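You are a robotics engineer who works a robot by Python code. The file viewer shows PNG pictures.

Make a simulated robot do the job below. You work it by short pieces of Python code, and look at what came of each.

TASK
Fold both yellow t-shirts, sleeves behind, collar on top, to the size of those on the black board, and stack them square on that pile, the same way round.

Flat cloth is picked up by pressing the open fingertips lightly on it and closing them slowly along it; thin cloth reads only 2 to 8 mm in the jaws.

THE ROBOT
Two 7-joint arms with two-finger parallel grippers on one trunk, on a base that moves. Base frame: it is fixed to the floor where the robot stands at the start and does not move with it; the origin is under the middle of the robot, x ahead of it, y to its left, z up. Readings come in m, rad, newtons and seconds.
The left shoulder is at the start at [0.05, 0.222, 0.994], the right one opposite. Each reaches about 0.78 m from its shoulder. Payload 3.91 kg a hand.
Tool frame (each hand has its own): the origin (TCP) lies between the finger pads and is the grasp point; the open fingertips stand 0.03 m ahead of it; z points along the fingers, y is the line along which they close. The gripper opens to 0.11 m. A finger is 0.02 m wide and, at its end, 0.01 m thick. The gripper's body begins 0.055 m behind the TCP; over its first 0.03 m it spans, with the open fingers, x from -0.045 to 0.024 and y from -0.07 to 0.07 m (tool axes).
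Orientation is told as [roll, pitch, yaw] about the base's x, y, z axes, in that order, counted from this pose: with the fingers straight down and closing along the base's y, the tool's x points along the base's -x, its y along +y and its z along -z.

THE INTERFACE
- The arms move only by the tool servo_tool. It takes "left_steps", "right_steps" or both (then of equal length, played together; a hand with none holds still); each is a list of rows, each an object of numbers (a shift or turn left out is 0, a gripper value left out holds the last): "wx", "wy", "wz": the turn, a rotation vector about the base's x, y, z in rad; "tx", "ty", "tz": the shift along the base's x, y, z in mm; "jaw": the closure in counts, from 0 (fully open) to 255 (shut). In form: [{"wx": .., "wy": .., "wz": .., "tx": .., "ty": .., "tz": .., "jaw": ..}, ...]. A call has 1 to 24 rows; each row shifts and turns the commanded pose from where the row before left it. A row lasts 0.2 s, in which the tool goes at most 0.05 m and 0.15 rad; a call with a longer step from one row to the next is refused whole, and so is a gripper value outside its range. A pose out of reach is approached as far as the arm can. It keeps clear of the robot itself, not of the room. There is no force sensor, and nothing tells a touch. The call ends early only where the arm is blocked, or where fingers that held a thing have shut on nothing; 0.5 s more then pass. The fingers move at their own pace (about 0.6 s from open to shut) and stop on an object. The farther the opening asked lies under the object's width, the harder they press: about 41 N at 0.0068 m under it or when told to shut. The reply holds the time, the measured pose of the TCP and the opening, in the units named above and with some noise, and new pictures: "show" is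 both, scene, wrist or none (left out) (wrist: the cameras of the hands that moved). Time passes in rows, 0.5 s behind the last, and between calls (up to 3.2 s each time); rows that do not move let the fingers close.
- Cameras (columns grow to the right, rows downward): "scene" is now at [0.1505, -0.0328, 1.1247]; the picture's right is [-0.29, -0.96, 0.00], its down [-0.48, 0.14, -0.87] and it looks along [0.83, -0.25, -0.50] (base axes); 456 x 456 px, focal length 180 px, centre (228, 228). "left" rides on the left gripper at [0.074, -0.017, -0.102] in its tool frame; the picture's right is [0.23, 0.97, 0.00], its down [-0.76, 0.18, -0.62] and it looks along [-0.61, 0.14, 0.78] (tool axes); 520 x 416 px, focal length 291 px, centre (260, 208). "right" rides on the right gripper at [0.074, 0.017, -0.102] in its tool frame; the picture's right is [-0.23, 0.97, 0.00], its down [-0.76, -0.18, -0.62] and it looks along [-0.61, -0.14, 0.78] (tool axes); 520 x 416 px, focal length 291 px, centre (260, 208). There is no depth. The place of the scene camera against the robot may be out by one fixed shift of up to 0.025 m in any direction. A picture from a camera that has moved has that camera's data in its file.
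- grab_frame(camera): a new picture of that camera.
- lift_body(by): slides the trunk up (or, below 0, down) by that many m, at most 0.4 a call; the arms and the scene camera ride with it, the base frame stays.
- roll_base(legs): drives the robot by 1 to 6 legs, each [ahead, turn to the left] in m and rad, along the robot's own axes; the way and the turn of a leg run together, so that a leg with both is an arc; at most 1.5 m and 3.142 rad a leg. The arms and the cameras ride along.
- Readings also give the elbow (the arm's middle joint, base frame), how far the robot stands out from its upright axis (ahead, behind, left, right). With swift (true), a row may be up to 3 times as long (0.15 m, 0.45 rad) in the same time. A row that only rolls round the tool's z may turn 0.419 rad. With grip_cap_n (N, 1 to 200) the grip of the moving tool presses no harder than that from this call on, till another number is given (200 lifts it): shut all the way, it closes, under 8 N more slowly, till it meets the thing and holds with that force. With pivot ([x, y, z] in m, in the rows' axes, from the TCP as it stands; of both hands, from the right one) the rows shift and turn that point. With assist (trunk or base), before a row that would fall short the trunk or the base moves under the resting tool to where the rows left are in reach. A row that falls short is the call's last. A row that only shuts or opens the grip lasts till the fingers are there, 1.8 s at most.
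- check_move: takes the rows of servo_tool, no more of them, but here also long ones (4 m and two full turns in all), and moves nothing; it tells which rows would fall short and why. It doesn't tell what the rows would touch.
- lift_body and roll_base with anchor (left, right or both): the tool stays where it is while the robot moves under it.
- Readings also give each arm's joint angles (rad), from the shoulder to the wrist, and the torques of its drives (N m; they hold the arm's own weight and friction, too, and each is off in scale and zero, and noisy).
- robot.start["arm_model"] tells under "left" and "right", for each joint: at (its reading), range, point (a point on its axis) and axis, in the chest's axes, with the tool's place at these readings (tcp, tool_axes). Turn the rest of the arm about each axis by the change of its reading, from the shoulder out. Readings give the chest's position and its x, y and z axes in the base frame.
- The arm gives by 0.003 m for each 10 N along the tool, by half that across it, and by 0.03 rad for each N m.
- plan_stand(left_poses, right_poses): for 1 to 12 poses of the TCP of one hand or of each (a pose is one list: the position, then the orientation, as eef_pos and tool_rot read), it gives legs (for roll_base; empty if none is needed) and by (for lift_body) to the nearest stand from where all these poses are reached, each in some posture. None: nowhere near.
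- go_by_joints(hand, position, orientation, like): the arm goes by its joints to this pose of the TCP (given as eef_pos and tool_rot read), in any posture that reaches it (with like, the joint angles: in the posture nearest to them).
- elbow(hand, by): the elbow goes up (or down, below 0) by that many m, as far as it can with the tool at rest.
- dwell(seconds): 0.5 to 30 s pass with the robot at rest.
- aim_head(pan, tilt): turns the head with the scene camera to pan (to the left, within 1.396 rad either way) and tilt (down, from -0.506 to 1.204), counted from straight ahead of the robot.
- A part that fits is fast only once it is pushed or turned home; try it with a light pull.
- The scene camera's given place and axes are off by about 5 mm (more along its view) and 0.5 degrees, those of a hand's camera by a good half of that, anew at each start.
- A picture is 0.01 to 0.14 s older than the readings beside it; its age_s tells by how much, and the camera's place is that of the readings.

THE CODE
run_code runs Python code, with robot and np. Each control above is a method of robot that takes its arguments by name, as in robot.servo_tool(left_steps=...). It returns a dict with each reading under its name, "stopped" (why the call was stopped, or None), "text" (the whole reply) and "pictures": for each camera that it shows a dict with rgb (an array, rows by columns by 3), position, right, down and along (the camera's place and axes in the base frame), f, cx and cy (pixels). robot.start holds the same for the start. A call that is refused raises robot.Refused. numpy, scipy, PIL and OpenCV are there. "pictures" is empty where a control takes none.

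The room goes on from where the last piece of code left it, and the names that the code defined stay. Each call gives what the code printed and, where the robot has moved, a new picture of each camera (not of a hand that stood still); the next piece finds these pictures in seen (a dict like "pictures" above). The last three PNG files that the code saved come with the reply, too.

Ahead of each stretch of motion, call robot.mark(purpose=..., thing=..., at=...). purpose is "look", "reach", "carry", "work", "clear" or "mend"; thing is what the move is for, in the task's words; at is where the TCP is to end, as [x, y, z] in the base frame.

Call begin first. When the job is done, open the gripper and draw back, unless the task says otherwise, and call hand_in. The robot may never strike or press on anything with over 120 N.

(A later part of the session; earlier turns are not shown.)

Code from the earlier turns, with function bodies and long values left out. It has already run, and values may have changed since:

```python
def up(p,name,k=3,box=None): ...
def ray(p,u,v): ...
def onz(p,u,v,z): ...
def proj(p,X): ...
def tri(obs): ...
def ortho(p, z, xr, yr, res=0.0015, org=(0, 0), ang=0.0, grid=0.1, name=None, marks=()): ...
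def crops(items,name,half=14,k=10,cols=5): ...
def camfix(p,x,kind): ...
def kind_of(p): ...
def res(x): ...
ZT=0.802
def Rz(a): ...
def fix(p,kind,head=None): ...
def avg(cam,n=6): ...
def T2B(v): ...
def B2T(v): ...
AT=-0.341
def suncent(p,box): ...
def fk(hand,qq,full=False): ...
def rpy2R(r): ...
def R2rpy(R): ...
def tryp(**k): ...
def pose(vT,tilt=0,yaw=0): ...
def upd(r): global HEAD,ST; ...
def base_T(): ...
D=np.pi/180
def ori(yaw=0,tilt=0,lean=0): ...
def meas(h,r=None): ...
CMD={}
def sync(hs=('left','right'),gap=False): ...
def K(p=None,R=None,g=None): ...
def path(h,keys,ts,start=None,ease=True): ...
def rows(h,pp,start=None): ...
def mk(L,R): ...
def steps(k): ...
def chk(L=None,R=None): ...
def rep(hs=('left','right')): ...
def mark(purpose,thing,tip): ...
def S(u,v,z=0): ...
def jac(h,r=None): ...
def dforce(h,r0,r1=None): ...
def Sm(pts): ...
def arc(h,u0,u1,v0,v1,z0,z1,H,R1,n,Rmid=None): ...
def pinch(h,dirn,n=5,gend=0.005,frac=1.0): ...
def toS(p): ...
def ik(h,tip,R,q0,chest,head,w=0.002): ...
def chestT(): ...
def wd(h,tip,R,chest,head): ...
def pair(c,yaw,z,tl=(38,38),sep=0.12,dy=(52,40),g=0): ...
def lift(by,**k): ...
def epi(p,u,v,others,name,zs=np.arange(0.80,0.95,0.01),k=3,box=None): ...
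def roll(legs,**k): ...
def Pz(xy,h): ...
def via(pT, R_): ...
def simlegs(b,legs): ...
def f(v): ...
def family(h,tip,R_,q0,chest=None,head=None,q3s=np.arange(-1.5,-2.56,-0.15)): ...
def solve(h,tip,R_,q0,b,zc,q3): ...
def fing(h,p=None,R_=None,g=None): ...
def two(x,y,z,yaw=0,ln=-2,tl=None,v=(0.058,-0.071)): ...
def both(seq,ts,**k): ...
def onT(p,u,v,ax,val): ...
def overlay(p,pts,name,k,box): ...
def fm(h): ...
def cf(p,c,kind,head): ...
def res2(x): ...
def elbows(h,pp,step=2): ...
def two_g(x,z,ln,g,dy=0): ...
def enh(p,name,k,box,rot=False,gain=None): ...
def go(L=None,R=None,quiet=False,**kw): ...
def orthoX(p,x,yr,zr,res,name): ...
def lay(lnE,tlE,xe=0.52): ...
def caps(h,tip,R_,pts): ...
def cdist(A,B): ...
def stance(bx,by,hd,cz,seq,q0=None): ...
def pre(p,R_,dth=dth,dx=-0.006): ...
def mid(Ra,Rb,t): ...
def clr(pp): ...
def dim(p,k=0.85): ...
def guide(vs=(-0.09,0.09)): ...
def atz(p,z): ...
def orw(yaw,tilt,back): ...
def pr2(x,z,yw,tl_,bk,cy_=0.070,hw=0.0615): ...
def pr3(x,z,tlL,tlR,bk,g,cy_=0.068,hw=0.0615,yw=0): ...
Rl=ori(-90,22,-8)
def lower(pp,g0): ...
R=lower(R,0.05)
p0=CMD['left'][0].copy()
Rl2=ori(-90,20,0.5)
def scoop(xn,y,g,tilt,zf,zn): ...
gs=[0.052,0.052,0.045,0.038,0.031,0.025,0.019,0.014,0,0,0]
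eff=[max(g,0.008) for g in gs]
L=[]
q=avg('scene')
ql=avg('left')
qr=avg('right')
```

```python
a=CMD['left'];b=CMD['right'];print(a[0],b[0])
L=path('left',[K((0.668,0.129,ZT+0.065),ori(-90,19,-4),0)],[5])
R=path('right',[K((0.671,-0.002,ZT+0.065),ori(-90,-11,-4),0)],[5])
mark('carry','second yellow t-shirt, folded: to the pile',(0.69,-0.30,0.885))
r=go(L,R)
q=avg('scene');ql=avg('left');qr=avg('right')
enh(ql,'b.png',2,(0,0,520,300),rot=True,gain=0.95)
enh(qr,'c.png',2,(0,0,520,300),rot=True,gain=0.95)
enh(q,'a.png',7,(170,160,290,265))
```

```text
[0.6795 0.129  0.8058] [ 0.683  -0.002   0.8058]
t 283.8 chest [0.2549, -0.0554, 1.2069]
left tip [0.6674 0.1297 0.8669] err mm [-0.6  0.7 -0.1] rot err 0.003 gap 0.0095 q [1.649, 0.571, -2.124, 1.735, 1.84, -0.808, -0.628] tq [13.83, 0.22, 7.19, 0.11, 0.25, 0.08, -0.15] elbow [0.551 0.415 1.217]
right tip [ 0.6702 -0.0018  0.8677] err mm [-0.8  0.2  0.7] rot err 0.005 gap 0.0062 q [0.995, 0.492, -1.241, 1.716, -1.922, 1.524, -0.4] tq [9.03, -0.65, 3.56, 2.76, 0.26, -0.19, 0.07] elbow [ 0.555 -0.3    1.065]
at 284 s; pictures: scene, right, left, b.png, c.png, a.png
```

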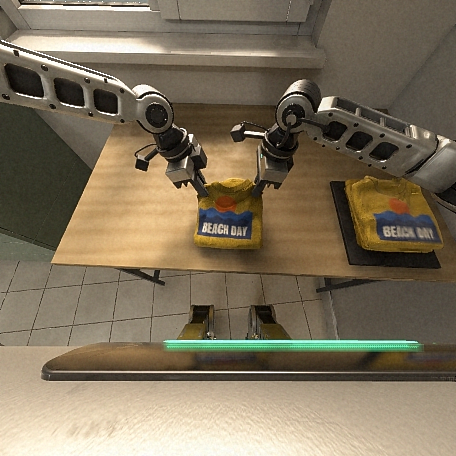

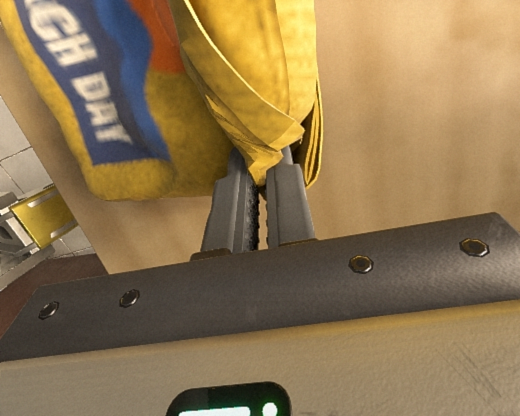

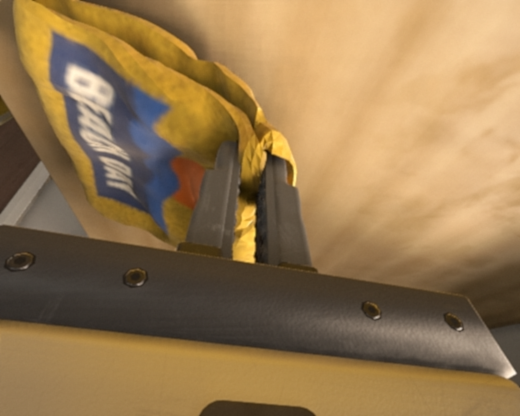

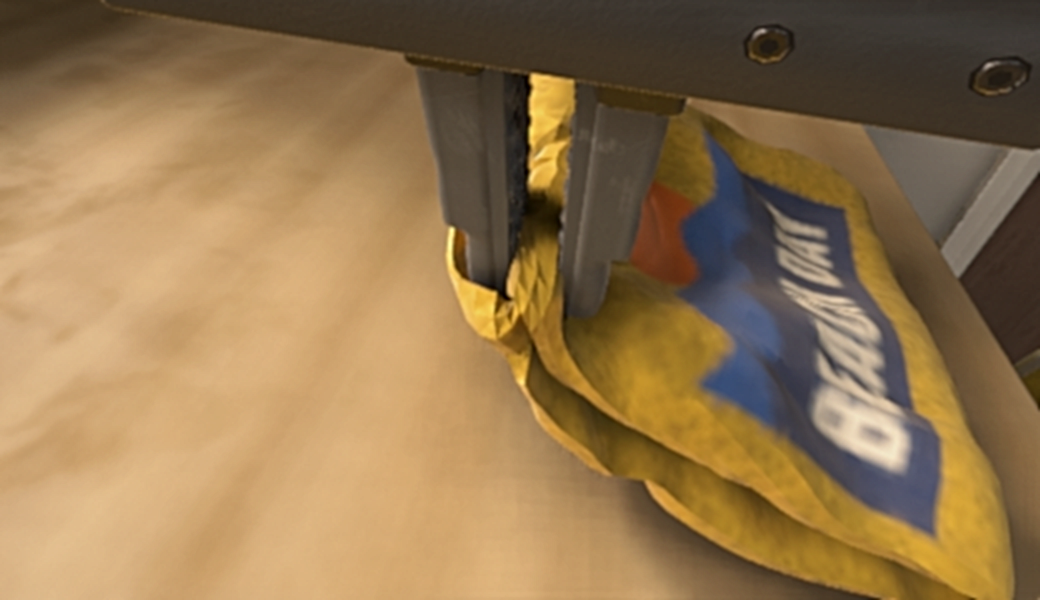

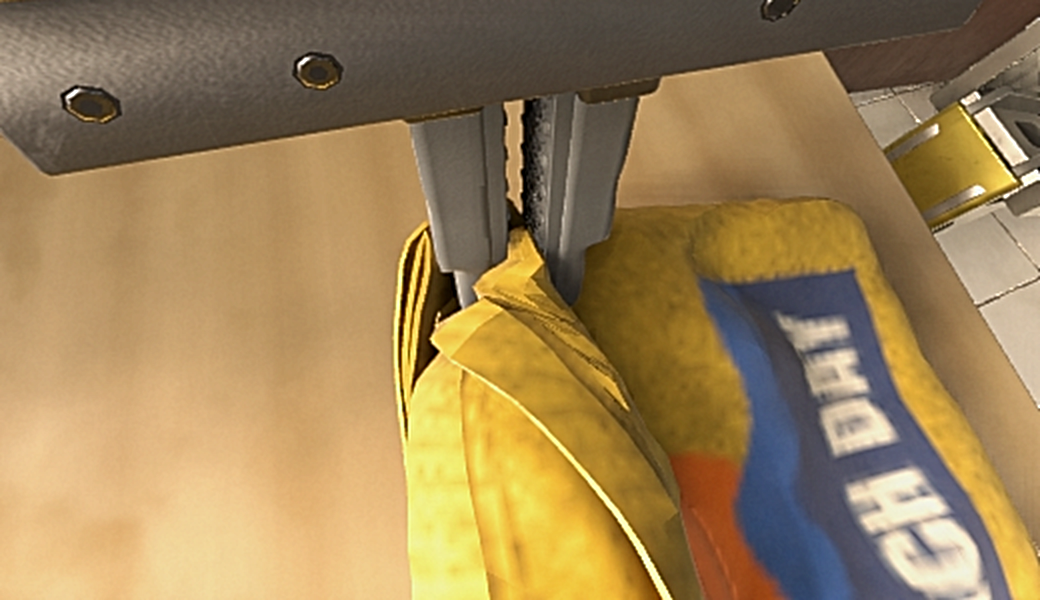

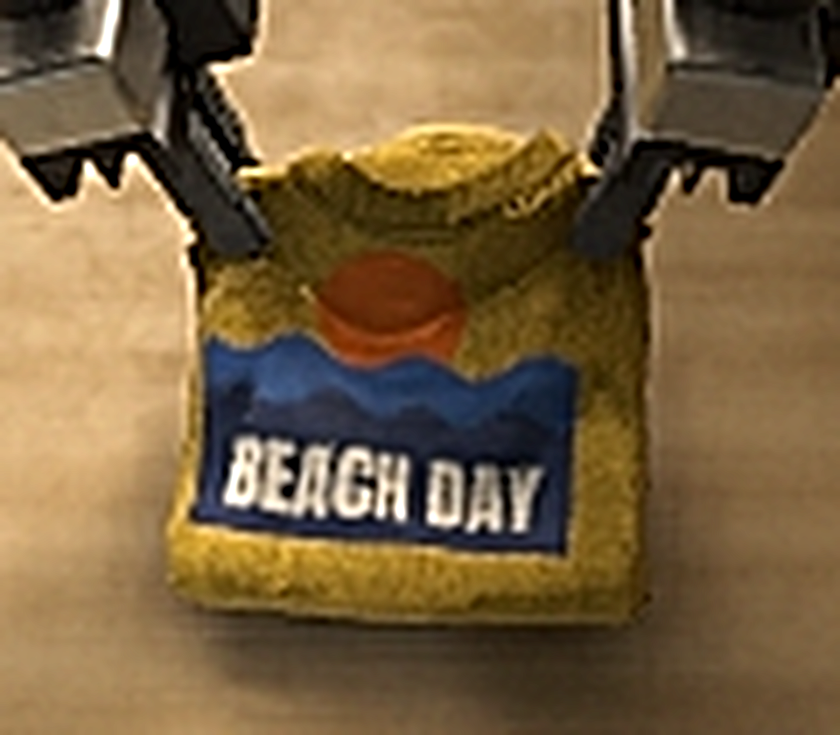

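```python
bx,by,hd=base_T();dth=-27.7*D-hd;dxx=-0.024
def two2(x,y,z,ln=-2,tl=(24,-7),yaw=0,v=(0.063,-0.068)):
    e=Rz(yaw*D);c=np.array([x,y,z])
    return (c+e@[-0.001,v[0],0],ori(yaw-90,tl[0],ln),0),(c+e@[0.001,v[1],0],ori(yaw-90,tl[1],ln),0)
def pre2(k):
    c0=np.array([bx,by,0]);h_=hd+dth/2;c1=c0+dxx*np.array([np.cos(h_),np.sin(h_),0])
    return Rz(-dth)@(k[0]-c1)+c0,Rz(-dth)@k[1],0
end=[pre2(k) for k in two2(0.575,-0.362,1.075)]
print(end[0][0],end[1][0])
seq=[two2(0.635,0.063,0.935,-3,(21,-10)),two2(0.64,0.035,1.01,-2,(22,-9),5),tuple(end)]
L,R=both(seq,[3,6,15])
o,qq=stance(bx,by,hd/D,1.207,[((l[0],l[1]),(r_[0],r_[1])) for l,r_ in zip(L,R)],{h:np.array(ST[h+'_joint angles']) for h in CMD})
print([x[6] for x in o],[x[7] for x in o],steps(mk(L,R)),robot.check_move(**mk(L,R))['text'])
lay_=[two2(x,-0.362,z) for x,z in [(0.575,1.075),(0.567,1.04),(0.572,1.016),(0.605,0.99),(0.65,0.952),(0.678,0.912),(0.686,0.883),(0.74,0.89)]]
o,q2=stance(0.2376,0.036,-27.7,1.207,[((l[0],l[1]),(r_[0],r_[1])) for l,r_ in lay_],qq)
for x in o: print(x)
```

```text
[ 0.7206 -0.0881  1.075 ] [ 0.7886 -0.2001  1.075 ]
[0.046, 0.047, 0.047, 0.047, 0.046, 0.046, 0.046, 0.045, 0.044, 0.044, 0.044, 0.044, 0.044, 0.044, 0.044] [-0.31, -0.31, -0.31, -0.31, -0.32, -0.32, -0.33, -0.34, -0.35, -0.35, -0.35, -0.36, -0.35, -0.35, -0.35] {'left_steps': (np.float64(29.9), np.float64(0.061), 15), 'right_steps': (np.float64(31.6), np.float64(0.061), 15)} every row is in reach
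(0.0, 0.47, 1.43, 0.0, 0.5, 1.27, 0.044, -0.45)
(0.0, 0.46, 1.47, 0.0, 0.48, 1.34, 0.044, -0.45)
(0.0, 0.46, 1.47, 0.0, 0.49, 1.32, 0.044, -0.45)
(0.0, 0.48, 1.39, 0.0, 0.51, 1.15, 0.044, -0.44)
(0.0, 0.5, 1.23, 0.0, 0.55, 0.82, 0.044, -0.4)
(0.0, 0.52, 1.08, 0.0, 0.58, 0.41, 0.044, -0.35)
(0.0, 0.53, 0.99, 0.005, 0.59, 0.14, 0.044, -0.32)
(0.0, 0.56, 0.69, 0.038, 0.64, 0.14, 0.044, -0.31)
at 284 s; pictures: scene
```

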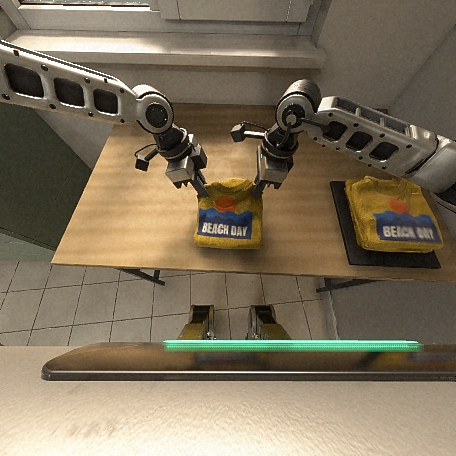

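```python
for bx_,hd_ in [(0.245,-23),(0.252,-19.5),(0.26,-16),(0.265,-13)]:
  for tl_ in [(24,-7),(28,-3)]:
    lay_=[two2(x,-0.362,z,ln,tl_) for x,z,ln in [(0.585,1.075,-2),(0.572,1.016,-2),(0.65,0.952,-2),(0.686,0.883,-6),(0.74,0.89,8)]]
    o,q2=stance(bx_,0.031,hd_,1.207,[((l[0],l[1]),(r_[0],r_[1])) for l,r_ in lay_],qq)
    print(bx_,hd_,tl_,[(x[1],x[4],x[7]) for x in o],o[0][6],max(x[0]+x[3] for x in o))
```

```text
0.245 -23 (24, -7) [(0.48, 0.48, -0.46), (0.47, 0.46, -0.47), (0.51, 0.53, -0.43), (0.55, 0.58, -0.36), (0.55, 0.58, -0.36)] 0.044 0.0
0.245 -23 (28, -3) [(0.47, 0.47, -0.46), (0.46, 0.45, -0.47), (0.5, 0.52, -0.43), (0.54, 0.57, -0.37), (0.54, 0.57, -0.37)] 0.041 0.0
0.252 -19.5 (24, -7) [(0.49, 0.46, -0.47), (0.48, 0.44, -0.48), (0.52, 0.51, -0.45), (0.56, 0.56, -0.4), (0.56, 0.56, -0.4)] 0.044 0.0
0.252 -19.5 (28, -3) [(0.48, 0.45, -0.47), (0.47, 0.43, -0.48), (0.51, 0.5, -0.45), (0.55, 0.55, -0.4), (0.55, 0.55, -0.4)] 0.041 0.0
0.26 -16 (24, -7) [(0.5, 0.44, -0.48), (0.49, 0.42, -0.49), (0.53, 0.49, -0.46), (0.57, 0.54, -0.42), (0.57, 0.54, -0.42)] 0.044 0.0
0.26 -16 (28, -3) [(0.48, 0.43, -0.48), (0.47, 0.42, -0.49), (0.52, 0.48, -0.46), (0.56, 0.53, -0.42), (0.56, 0.53, -0.42)] 0.041 0.0
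0.265 -13 (24, -7) [(0.5, 0.43, -0.49), (0.49, 0.41, -0.49), (0.54, 0.47, -0.47), (0.58, 0.53, -0.44), (0.58, 0.53, -0.43)] 0.044 0.003
0.265 -13 (28, -3) [(0.49, 0.42, -0.49), (0.48, 0.4, -0.49), (0.52, 0.47, -0.47), (0.57, 0.52, -0.44), (0.57, 0.52, -0.44)] 0.041 0.0
at 284 s; pictures: none, as the robot has not moved
```

```python
dth=-22.5*D-hd;dxx=-0.015
end=[pre2(k) for k in two2(0.578,-0.362,1.072,-2,(24,-6))]
seq=[two2(0.635,0.063,0.935,-3,(21,-10)),two2(0.635,0.03,1.01,-2,(22,-9),4),tuple(end)]
L,R=both(seq,[3,6,16])
print(steps(mk(L,R)))
r=go(L,R)
e=B2T(ST['right_elbow']);c0=np.array([bx,by,0]);c1=c0+dxx*np.array([np.cos(hd+dth/2),np.sin(hd+dth/2),0]);print('elbow after',Rz(dth)@(e-c0)+c1)
q=avg('scene');ql=avg('left');qr=avg('right')
enh(ql,'b.png',2,(0,0,520,300),rot=True,gain=0.95)
enh(q,'a.png',5,(230,90,456,280))
```

```text
{'left_steps': (np.float64(30.9), np.float64(0.046), 16), 'right_steps': (np.float64(30.9), np.float64(0.046), 16)}
t 287.7 chest [0.2551, -0.0553, 1.2055]
left tip [ 0.7008 -0.1294  1.0716] err mm [-1.  -0.1 -0.4] rot err 0.007 gap 0.0092 q [2.011, -0.101, -1.883, 1.349, 2.053, -0.93, 0.162] tq [14.51, 3.45, 6.34, -2.34, -0.01, 0.48, 0.05] elbow [0.569 0.221 1.325]
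right tip [ 0.7589 -0.2468  1.0728] err mm [-0.4  0.2  0.8] rot err 0.004 gap 0.0059 q [1.581, 0.89, -1.297, 1.417, -1.499, 1.869, -1.41] tq [8.8, -1.36, 3.73, 0.79, -0.01, -0.12, 0.07] elbow [ 0.531 -0.396  1.213]
elbow after [ 0.309  -0.4679  1.213 ]
at 289 s; pictures: scene, right, left, b.png, a.png
```

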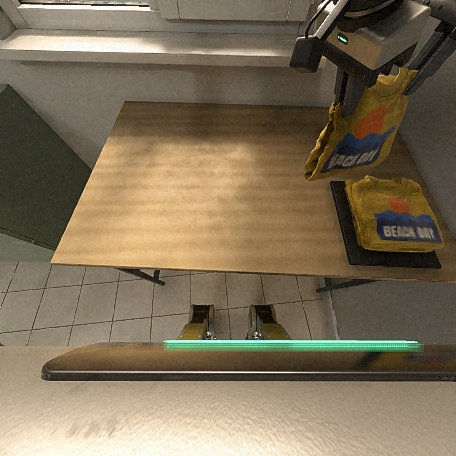

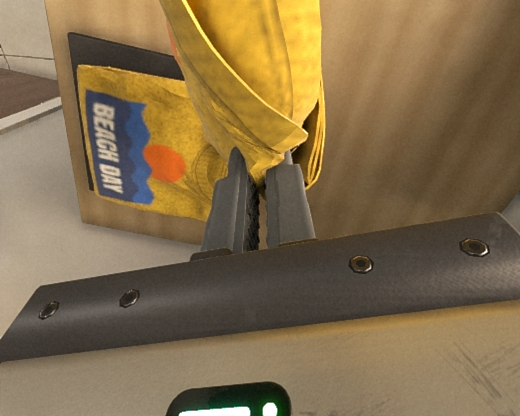

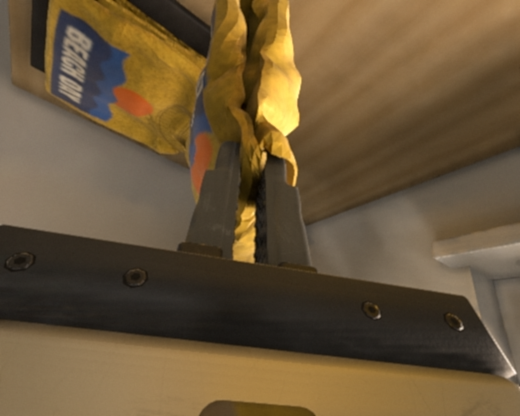

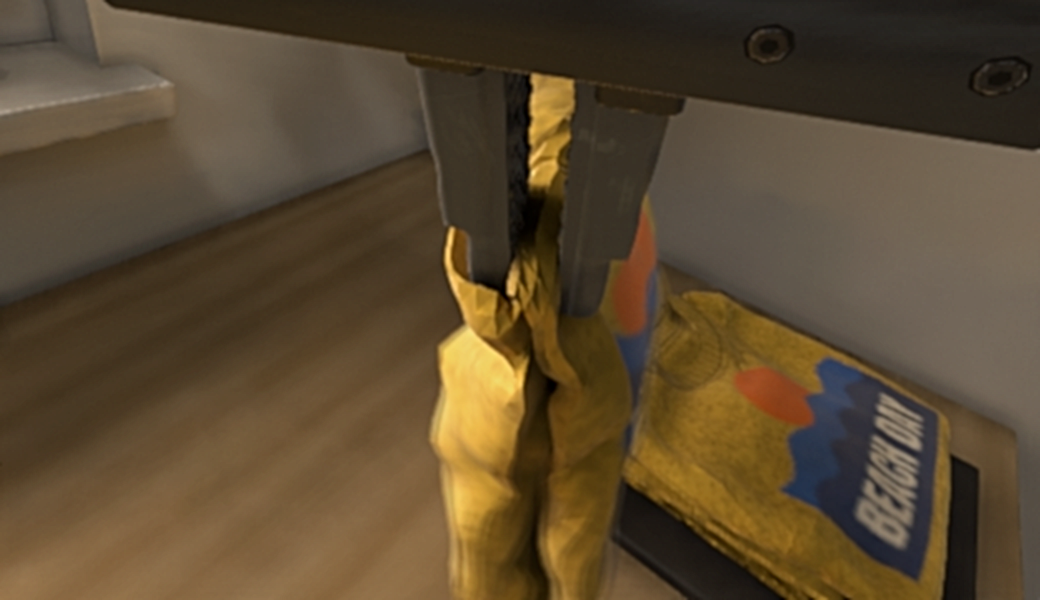

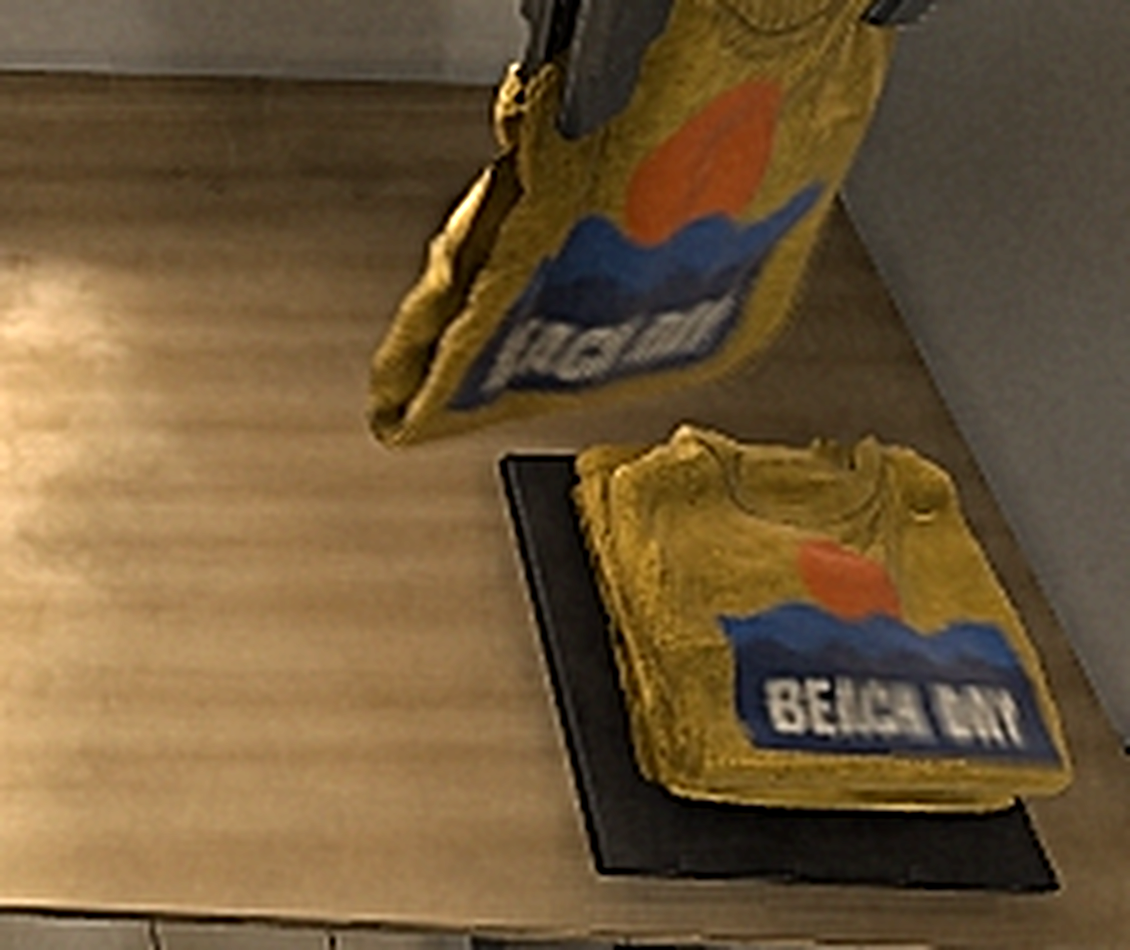

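```python
qs_=(q,ql,qr)
X,e=tri([(ql,*suncent(ql,(110,80,155,120))),(qr,*suncent(qr,(140,140,190,190)))]) if False else (None,None)
enh(qr,'a.png',5,(60,20,240,240),gain=1.2)
enh(ql,'b.png',5,(20,0,220,180),gain=1.6)
_=ortho(qr,0.865,(0.49,0.78),(-0.50,-0.23),0.0003,ang=AT,grid=0.02,name='c.png')
```

```text
at 289 s; pictures: a.png, b.png, c.png
```

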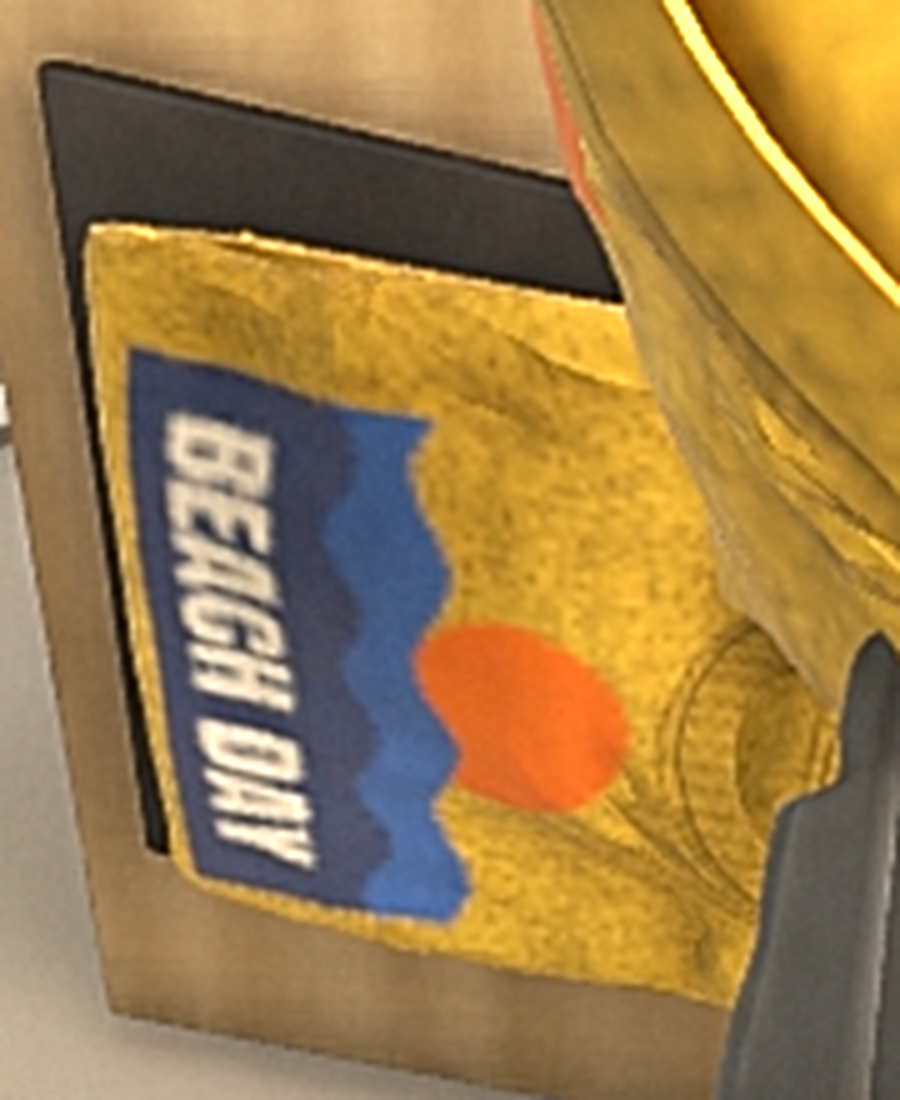

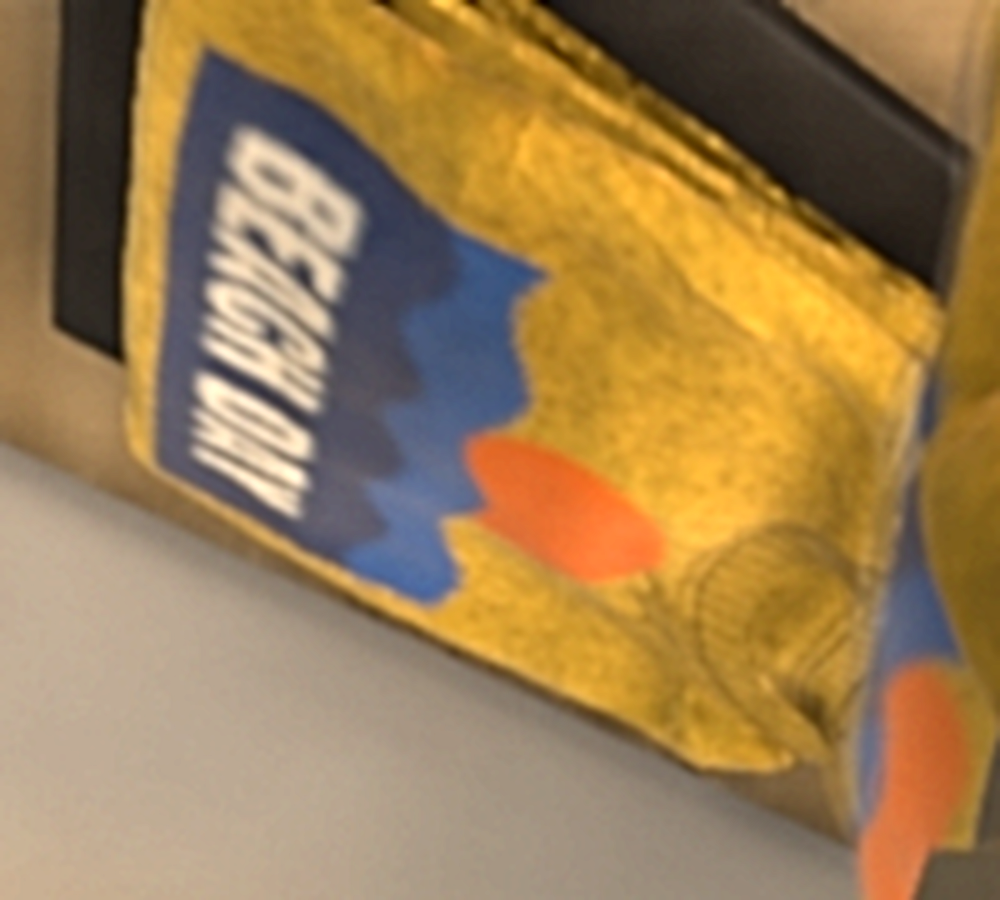

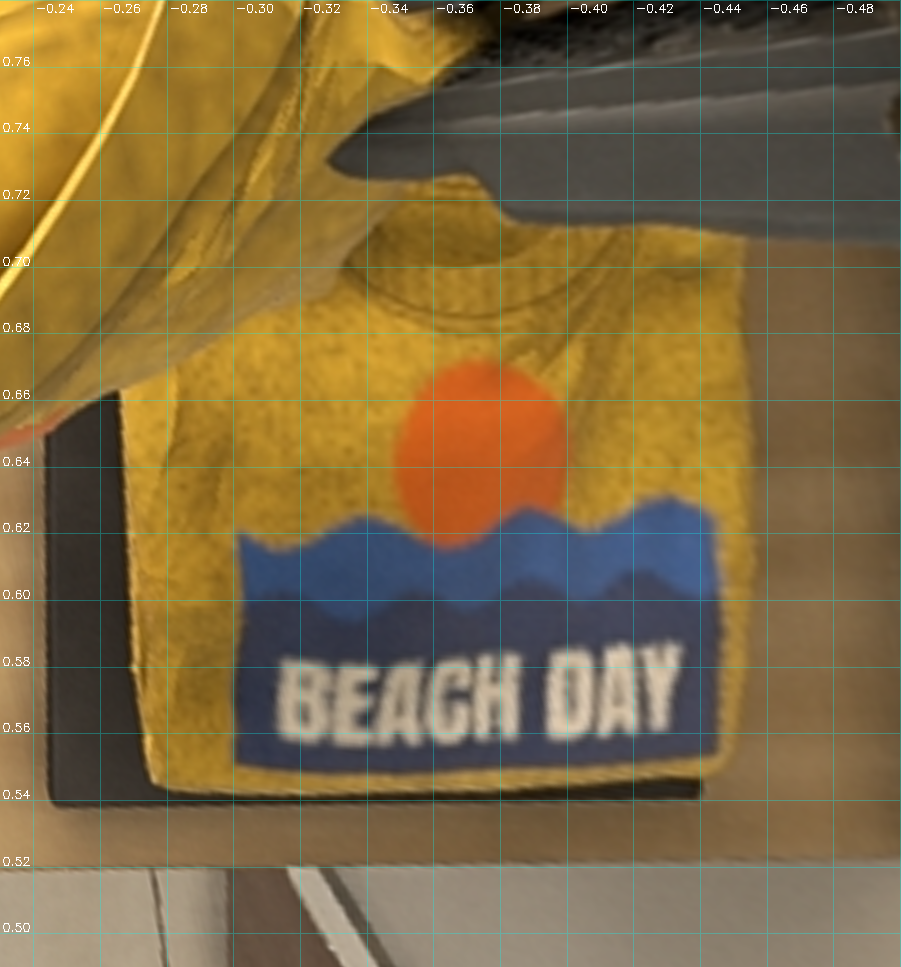

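```python
def A(u,v): return (qr,60+u/5,20+v/5)
def B_(u,v): return (ql,20+u/5,v/5)
def C_(u,v): return (q,230+u/5,90+v/5)
for nm,o in [('print near-left',[A(129,347),B_(206,45),C_(749,748)]),('print far-left',[A(432,421),B_(548,273),C_(718,618)]),('print near-right',[A(196,873),B_(157,465)]),('sun valley',[A(414,662),B_(464,455)]),('sun top',[A(627,738),B_(663,548),C_(830,541)]),('collar seam',[A(665,748),B_(694,600),C_(815,527)])]:
    X,e=tri(o);print(nm,np.round(B2T(X),4),np.round(e,4))
print('board corner',np.round(B2T(onz(*A(42,68),0.812)),3),np.round(B2T(onz(*A(147,850),0.812)),3))
r=roll([[dxx,dth]])
rep()
for h in CMD: CMD[h]=(CMD[h][0],CMD[h][1],0)
q=avg('scene');ql=avg('left');qr=avg('right')
enh(ql,'b.png',2,(0,0,520,300),rot=True)
enh(qr,'c.png',2,(0,0,520,300),rot=True)
enh(q,'a.png',5,(210,70,420,260))
```

```text
print near-left [ 0.5513 -0.2996  0.8643] [0.0011 0.0015 0.0025]
print far-left [ 0.6213 -0.3009  0.8672] [0.0004 0.0011 0.0008]
print near-right [ 0.551  -0.4476  0.8609] [0. 0.]
sun valley [ 0.6208 -0.3568  0.8797] [0.0007 0.0007]
sun top [ 0.6714 -0.3728  0.8645] [0.0001 0.0023 0.0024]
collar seam [ 0.6824 -0.3724  0.8679] [0.001  0.0043 0.0035]
board corner [ 0.506 -0.256  0.812] [ 0.508 -0.479  0.812]
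None [] [ 0.2408  0.0353 -0.399 ] [0.56, 0.29, 0.29, 0.51]
left moved [-127.8 -171.4   -0.9] 0.0092
right moved [-184.2 -185.1   -0.2] 0.005
left tip [ 0.5739 -0.3007  1.0711] err mm [0. 0. 0.] rot err 0.0 gap 0.0092 q [2.007, -0.101, -1.881, 1.342, 2.058, -0.939, 0.162] tq [13.81, 2.61, 6.95, -2.6, 0.09, 0.29, -0.28] elbow [0.606 0.071 1.324]
right tip [ 0.5752 -0.432   1.0718] err mm [0. 0. 0.] rot err 0.0 gap 0.005 q [1.58, 0.89, -1.297, 1.419, -1.499, 1.868, -1.403] tq [9.16, -1.43, 3.99, 0.51, 0.19, -0.04, 0.12] elbow [ 0.305 -0.469  1.213]
at 292 s; pictures: scene, right, left, b.png, c.png, a.png
```

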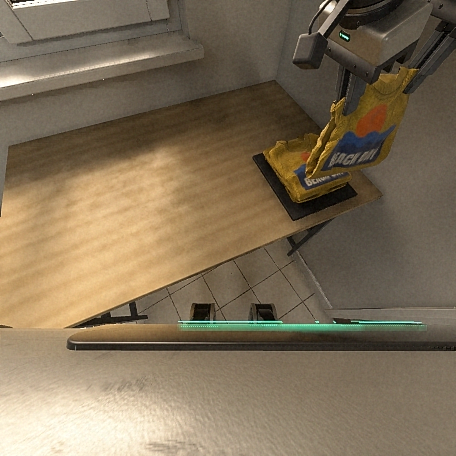

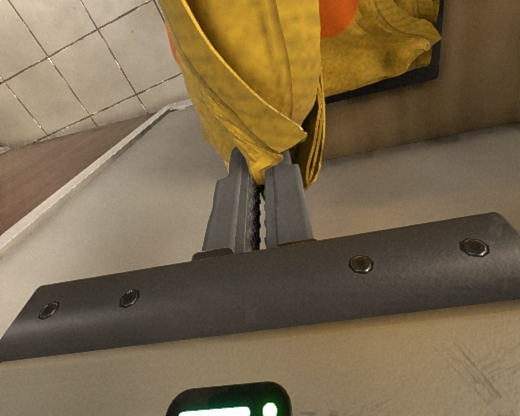

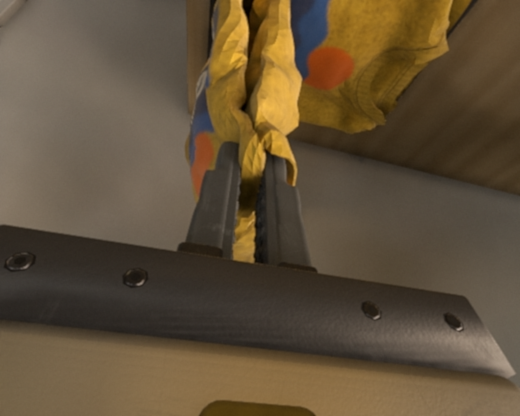

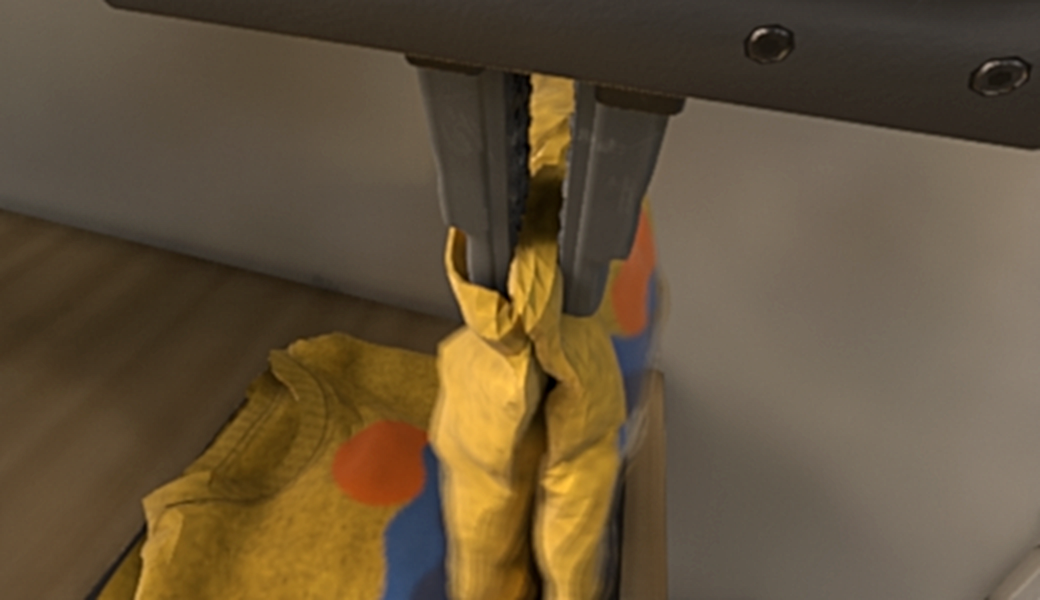

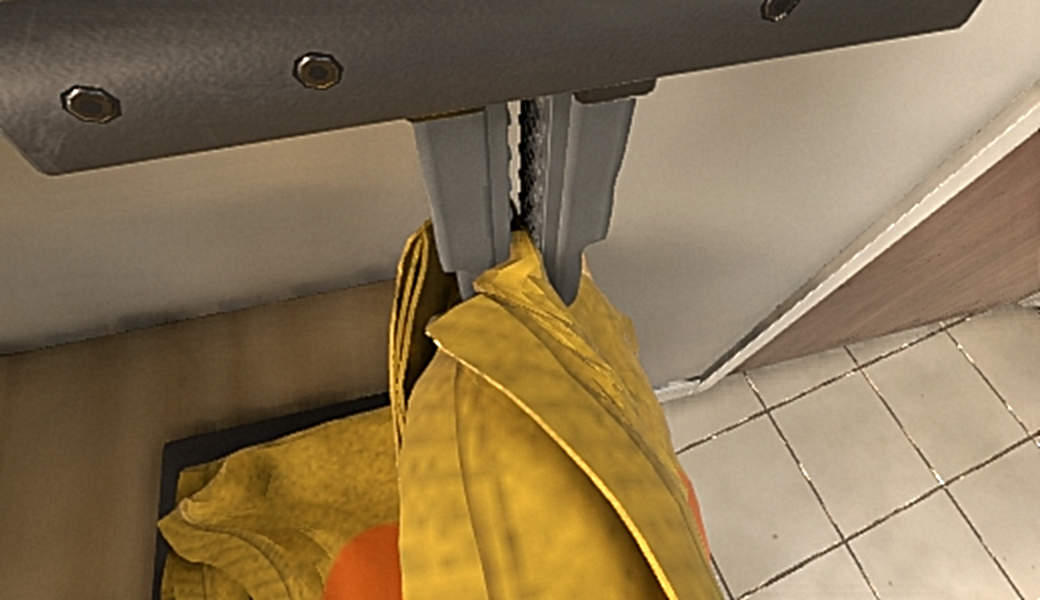

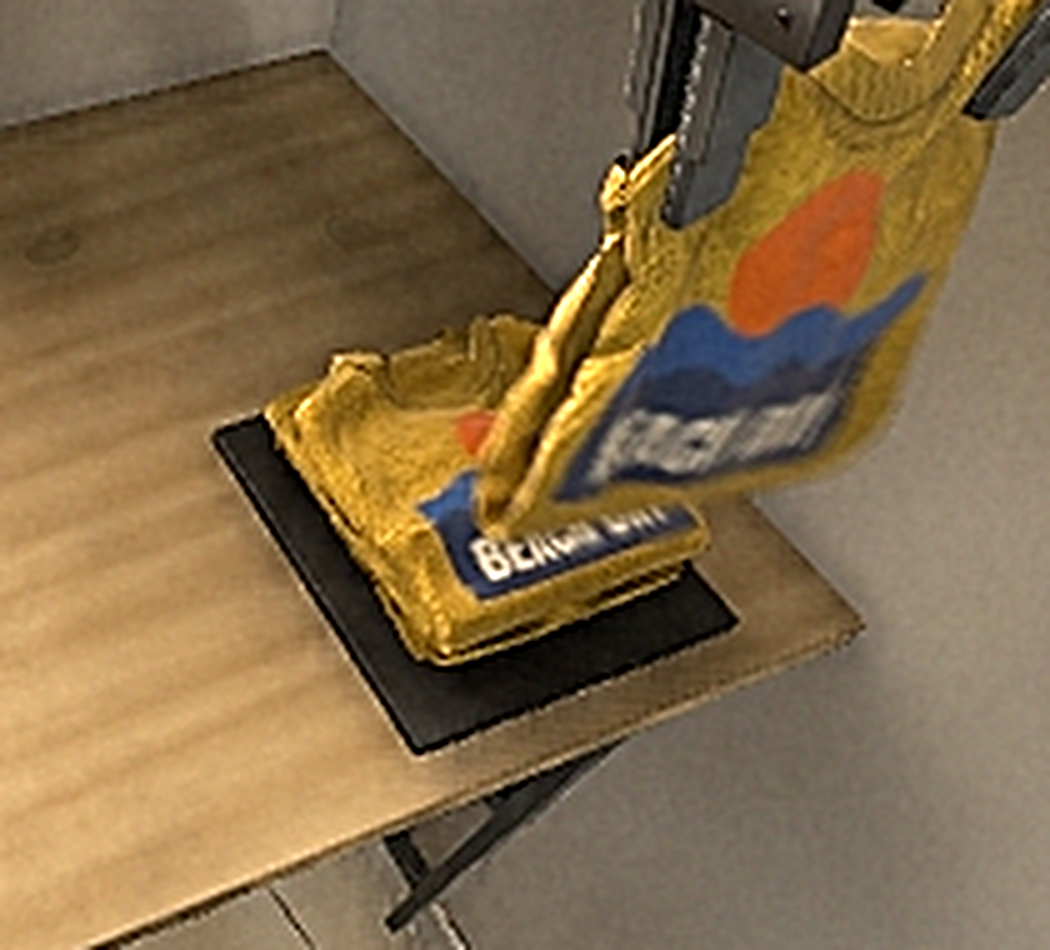

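```python
for uv,y in [((210+495/5,70+535/5),-0.275),((210+870/5,70+440/5),-0.452),((210+552/5,70+498/5),-0.285)]:
    print(np.round(onT(q,*uv,1,y),3),np.round(onT(q,*uv,1,y-0.01),3))
pth=[(0.562,1.035,-2),(0.568,1.016,-2),(0.602,0.995,-2),(0.647,0.957,-2),(0.676,0.918,-3),(0.686,0.888,-4)]
seq=[two2(x,-0.3625,z,ln,(24,-6)) for x,z,ln in pth]
L,R=both(seq,[3,5,8,12,16,19])
print(steps(mk(L,R)),robot.check_move(**mk(L,R))['text']);elbows('right',R,2);elbows('left',L,2)
```

```text
[ 0.55  -0.275  0.937] [ 0.557 -0.285  0.926]
[ 0.52  -0.452  0.955] [ 0.524 -0.462  0.948]
[ 0.542 -0.285  0.965] [ 0.548 -0.295  0.955]
{'left_steps': (np.float64(15.3), np.float64(0.007), 19), 'right_steps': (np.float64(15.3), np.float64(0.007), 19)} every row is in reach
right [(0.0, -0.474, -0.454, 1.49), (0.0, -0.475, -0.454, 1.5), (0.0, -0.471, -0.454, 1.45), (0.0, -0.461, -0.454, 1.33), (0.0, -0.45, -0.454, 1.2), (0.0, -0.436, -0.454, 1.07), (0.0, -0.421, -0.454, 0.93), (0.0, -0.404, -0.454, 0.79), (0.0, -0.385, -0.454, 0.63)]
left [(0.0, 0.067, -0.21, 1.39), (0.0, 0.063, -0.21, 1.41), (0.0, 0.063, -0.21, 1.38), (0.0, 0.065, -0.21, 1.31), (0.0, 0.065, -0.21, 1.23), (0.0, 0.064, -0.21, 1.14), (0.0, 0.062, -0.21, 1.06), (0.0, 0.058, -0.21, 0.97), (0.0, 0.054, -0.21, 0.87)]
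at 292 s; pictures: scene
```

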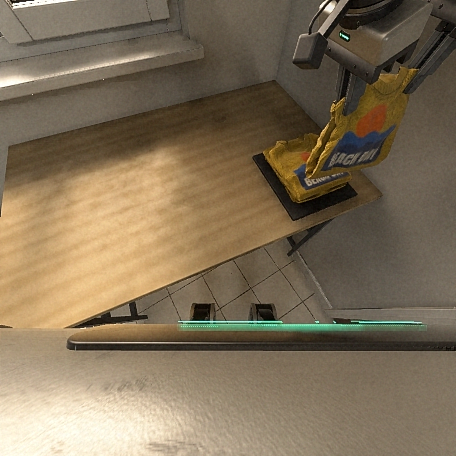

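```python
mark('carry','second yellow t-shirt, folded: onto the pile',L[-1][0])
r=go(L,R)
q=avg('scene');ql=avg('left');qr=avg('right')
enh(ql,'b.png',2,(0,0,520,300),rot=True)
enh(qr,'c.png',2,(0,0,520,300),rot=True)
enh(q,'a.png',7,(240,100,390,235))
```

```text
t 296.2 chest [0.242, -0.048, 1.2061]
left tip [ 0.6852 -0.2992  0.8879] err mm [ 0.2  0.3 -0.1] rot err 0.005 gap 0.0092 q [1.504, -0.133, -1.969, 0.852, 1.981, -0.841, -0.297] tq [16.99, -0.02, 5.87, -0.26, 0.15, 0.27, -0.18] elbow [0.623 0.054 1.179]
right tip [ 0.6867 -0.4303  0.8881] err mm [-0.3  0.2  0.1] rot err 0.003 gap 0.005 q [1.351, 0.365, -1.41, 0.572, -1.662, 1.532, -1.775] tq [12.28, 0.52, 1.73, 1.04, 0.1, 0.02, 0.2] elbow [ 0.426 -0.378  1.147]
at 297 s; pictures: scene, right, left, b.png, c.png, a.png
```

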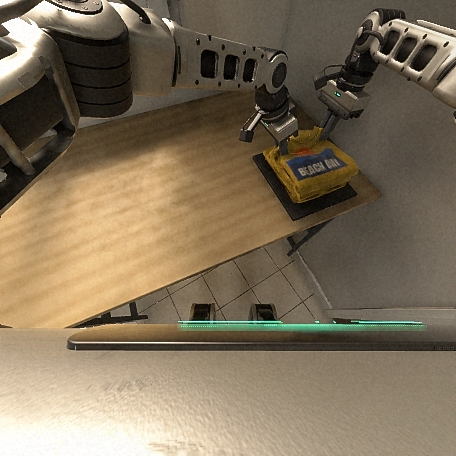

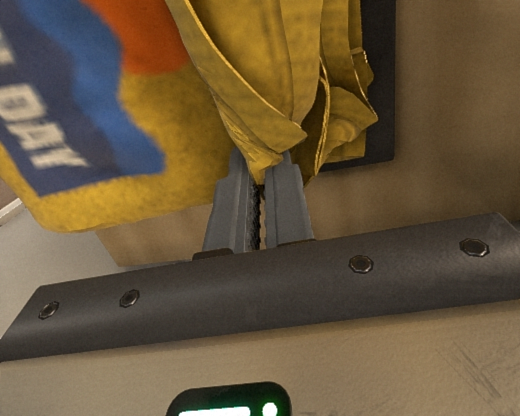

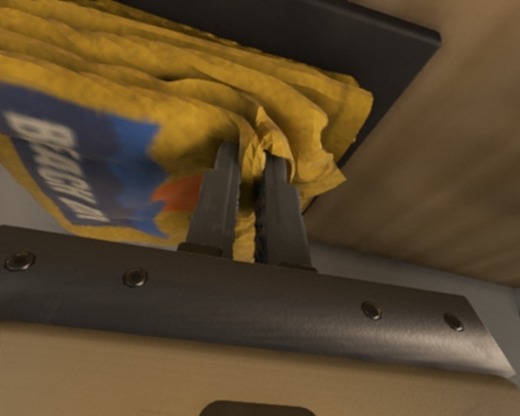

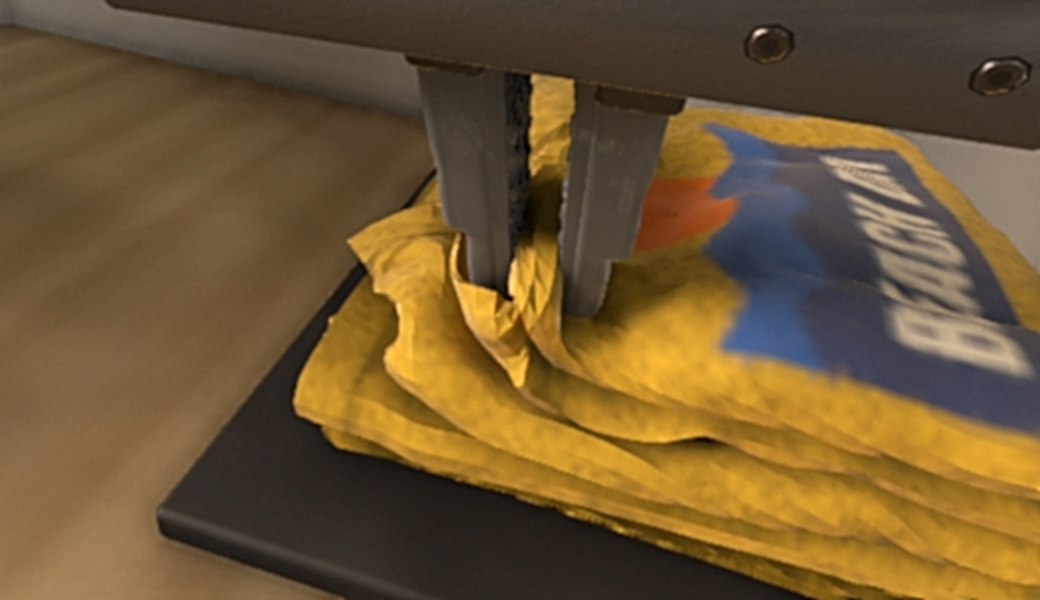

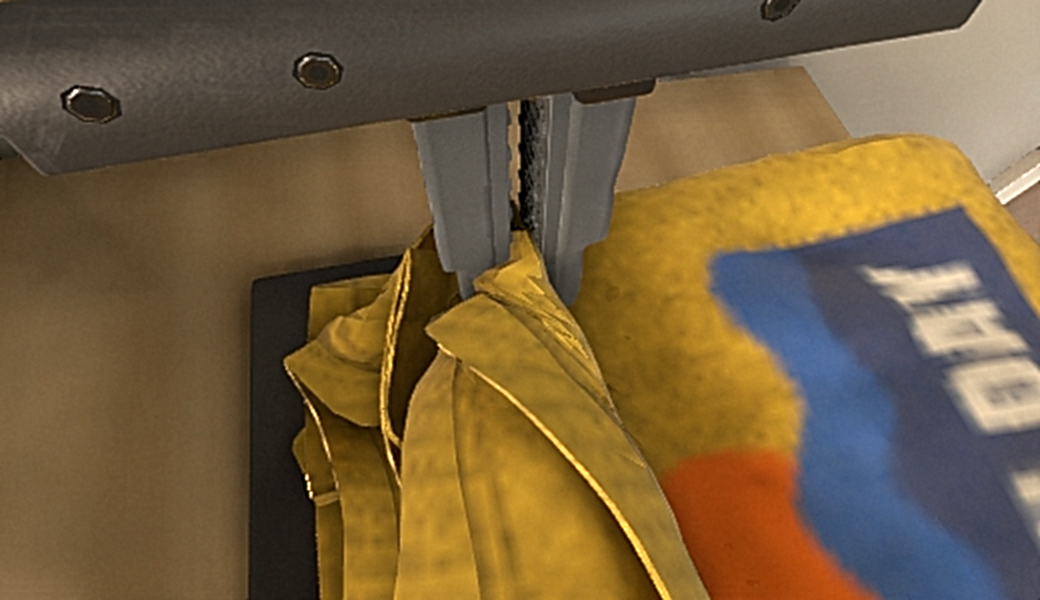

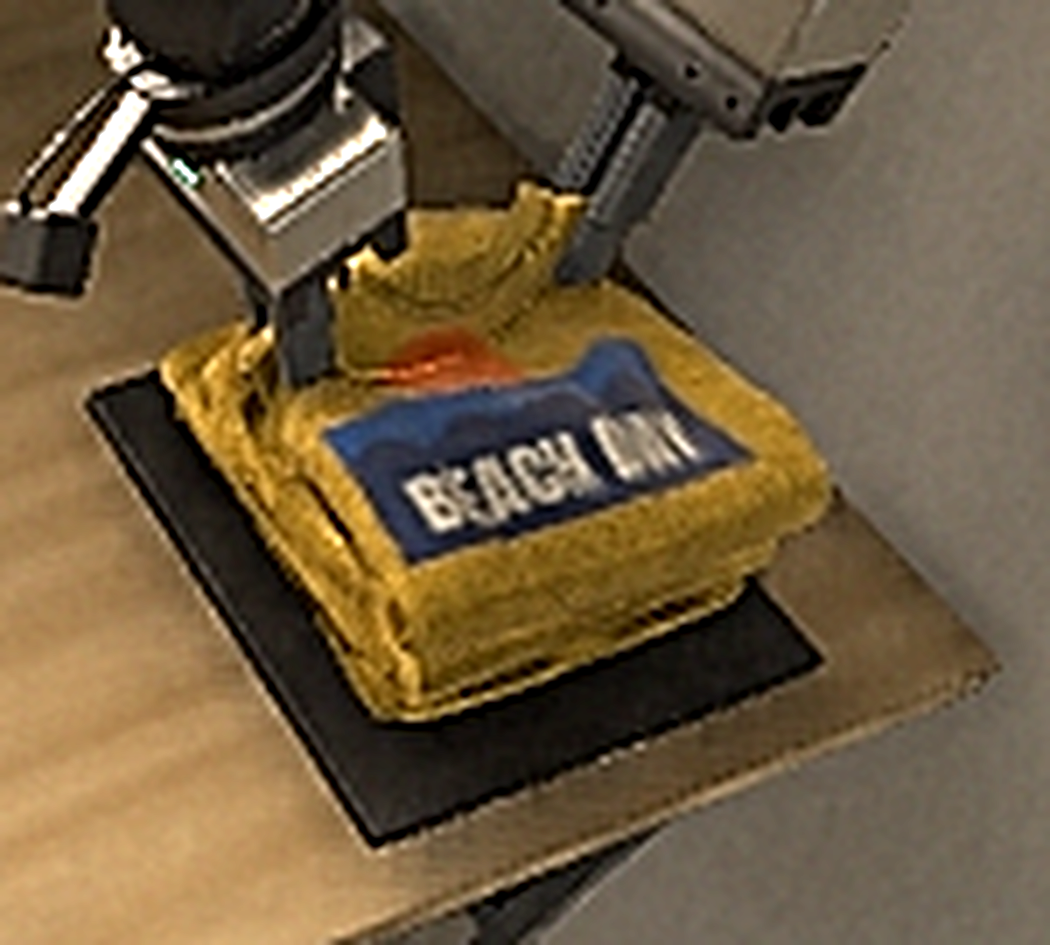

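```python
def Rr_(u,v): return (qr,520-u/2,300-v/2)
def Ll_(u,v): return (ql,520-u/2,300-v/2)
def Sc_(u,v): return (q,240+u/7,100+v/7)
for nm,o in [('near-right',[Rr_(962,207),Ll_(885,149),Sc_(757,458)]),('far-right',[Rr_(714,254),Ll_(703,125),Sc_(622,338)]),('far-left',[Ll_(722,348),Sc_(320,432)])]:
    X,e=tri(o);print(nm,np.round(B2T(X),4),np.round(e,4))
print('near-left',[np.round(B2T(onz(*Sc_(412,565),z)),3) for z in (0.89,0.897,0.904)])
box=lambda z,x0=0.535,x1=0.745,y0=-0.274,y1=-0.454:[np.array([x,y,z]) for x in np.linspace(x0,x1,8) for y in (y0,y1)]+[np.array([x,y,z]) for y in np.linspace(y0,y1,7) for x in (x0,)]
overlay(q,box(0.885)+box(0.822),'a.png',7,(240,100,390,235))
overlay(qr,box(0.885),'b.png',2,(0,0,520,300))
overlay(ql,box(0.885)+box(0.85),'c.png',2,(0,0,520,300))
```

```text
near-right [ 0.5647 -0.4247  0.9001] [0.002  0.0025 0.0015]
far-right [ 0.6383 -0.4229  0.8952] [0.0035 0.003  0.002 ]
far-left [ 0.6443 -0.2831  0.8939] [0.0009 0.0009]
near-left [array([ 0.577, -0.285,  0.89 ]), array([ 0.573, -0.28 ,  0.897]), array([ 0.569, -0.274,  0.904])]
at 297 s; pictures: a.png, b.png, c.png
```

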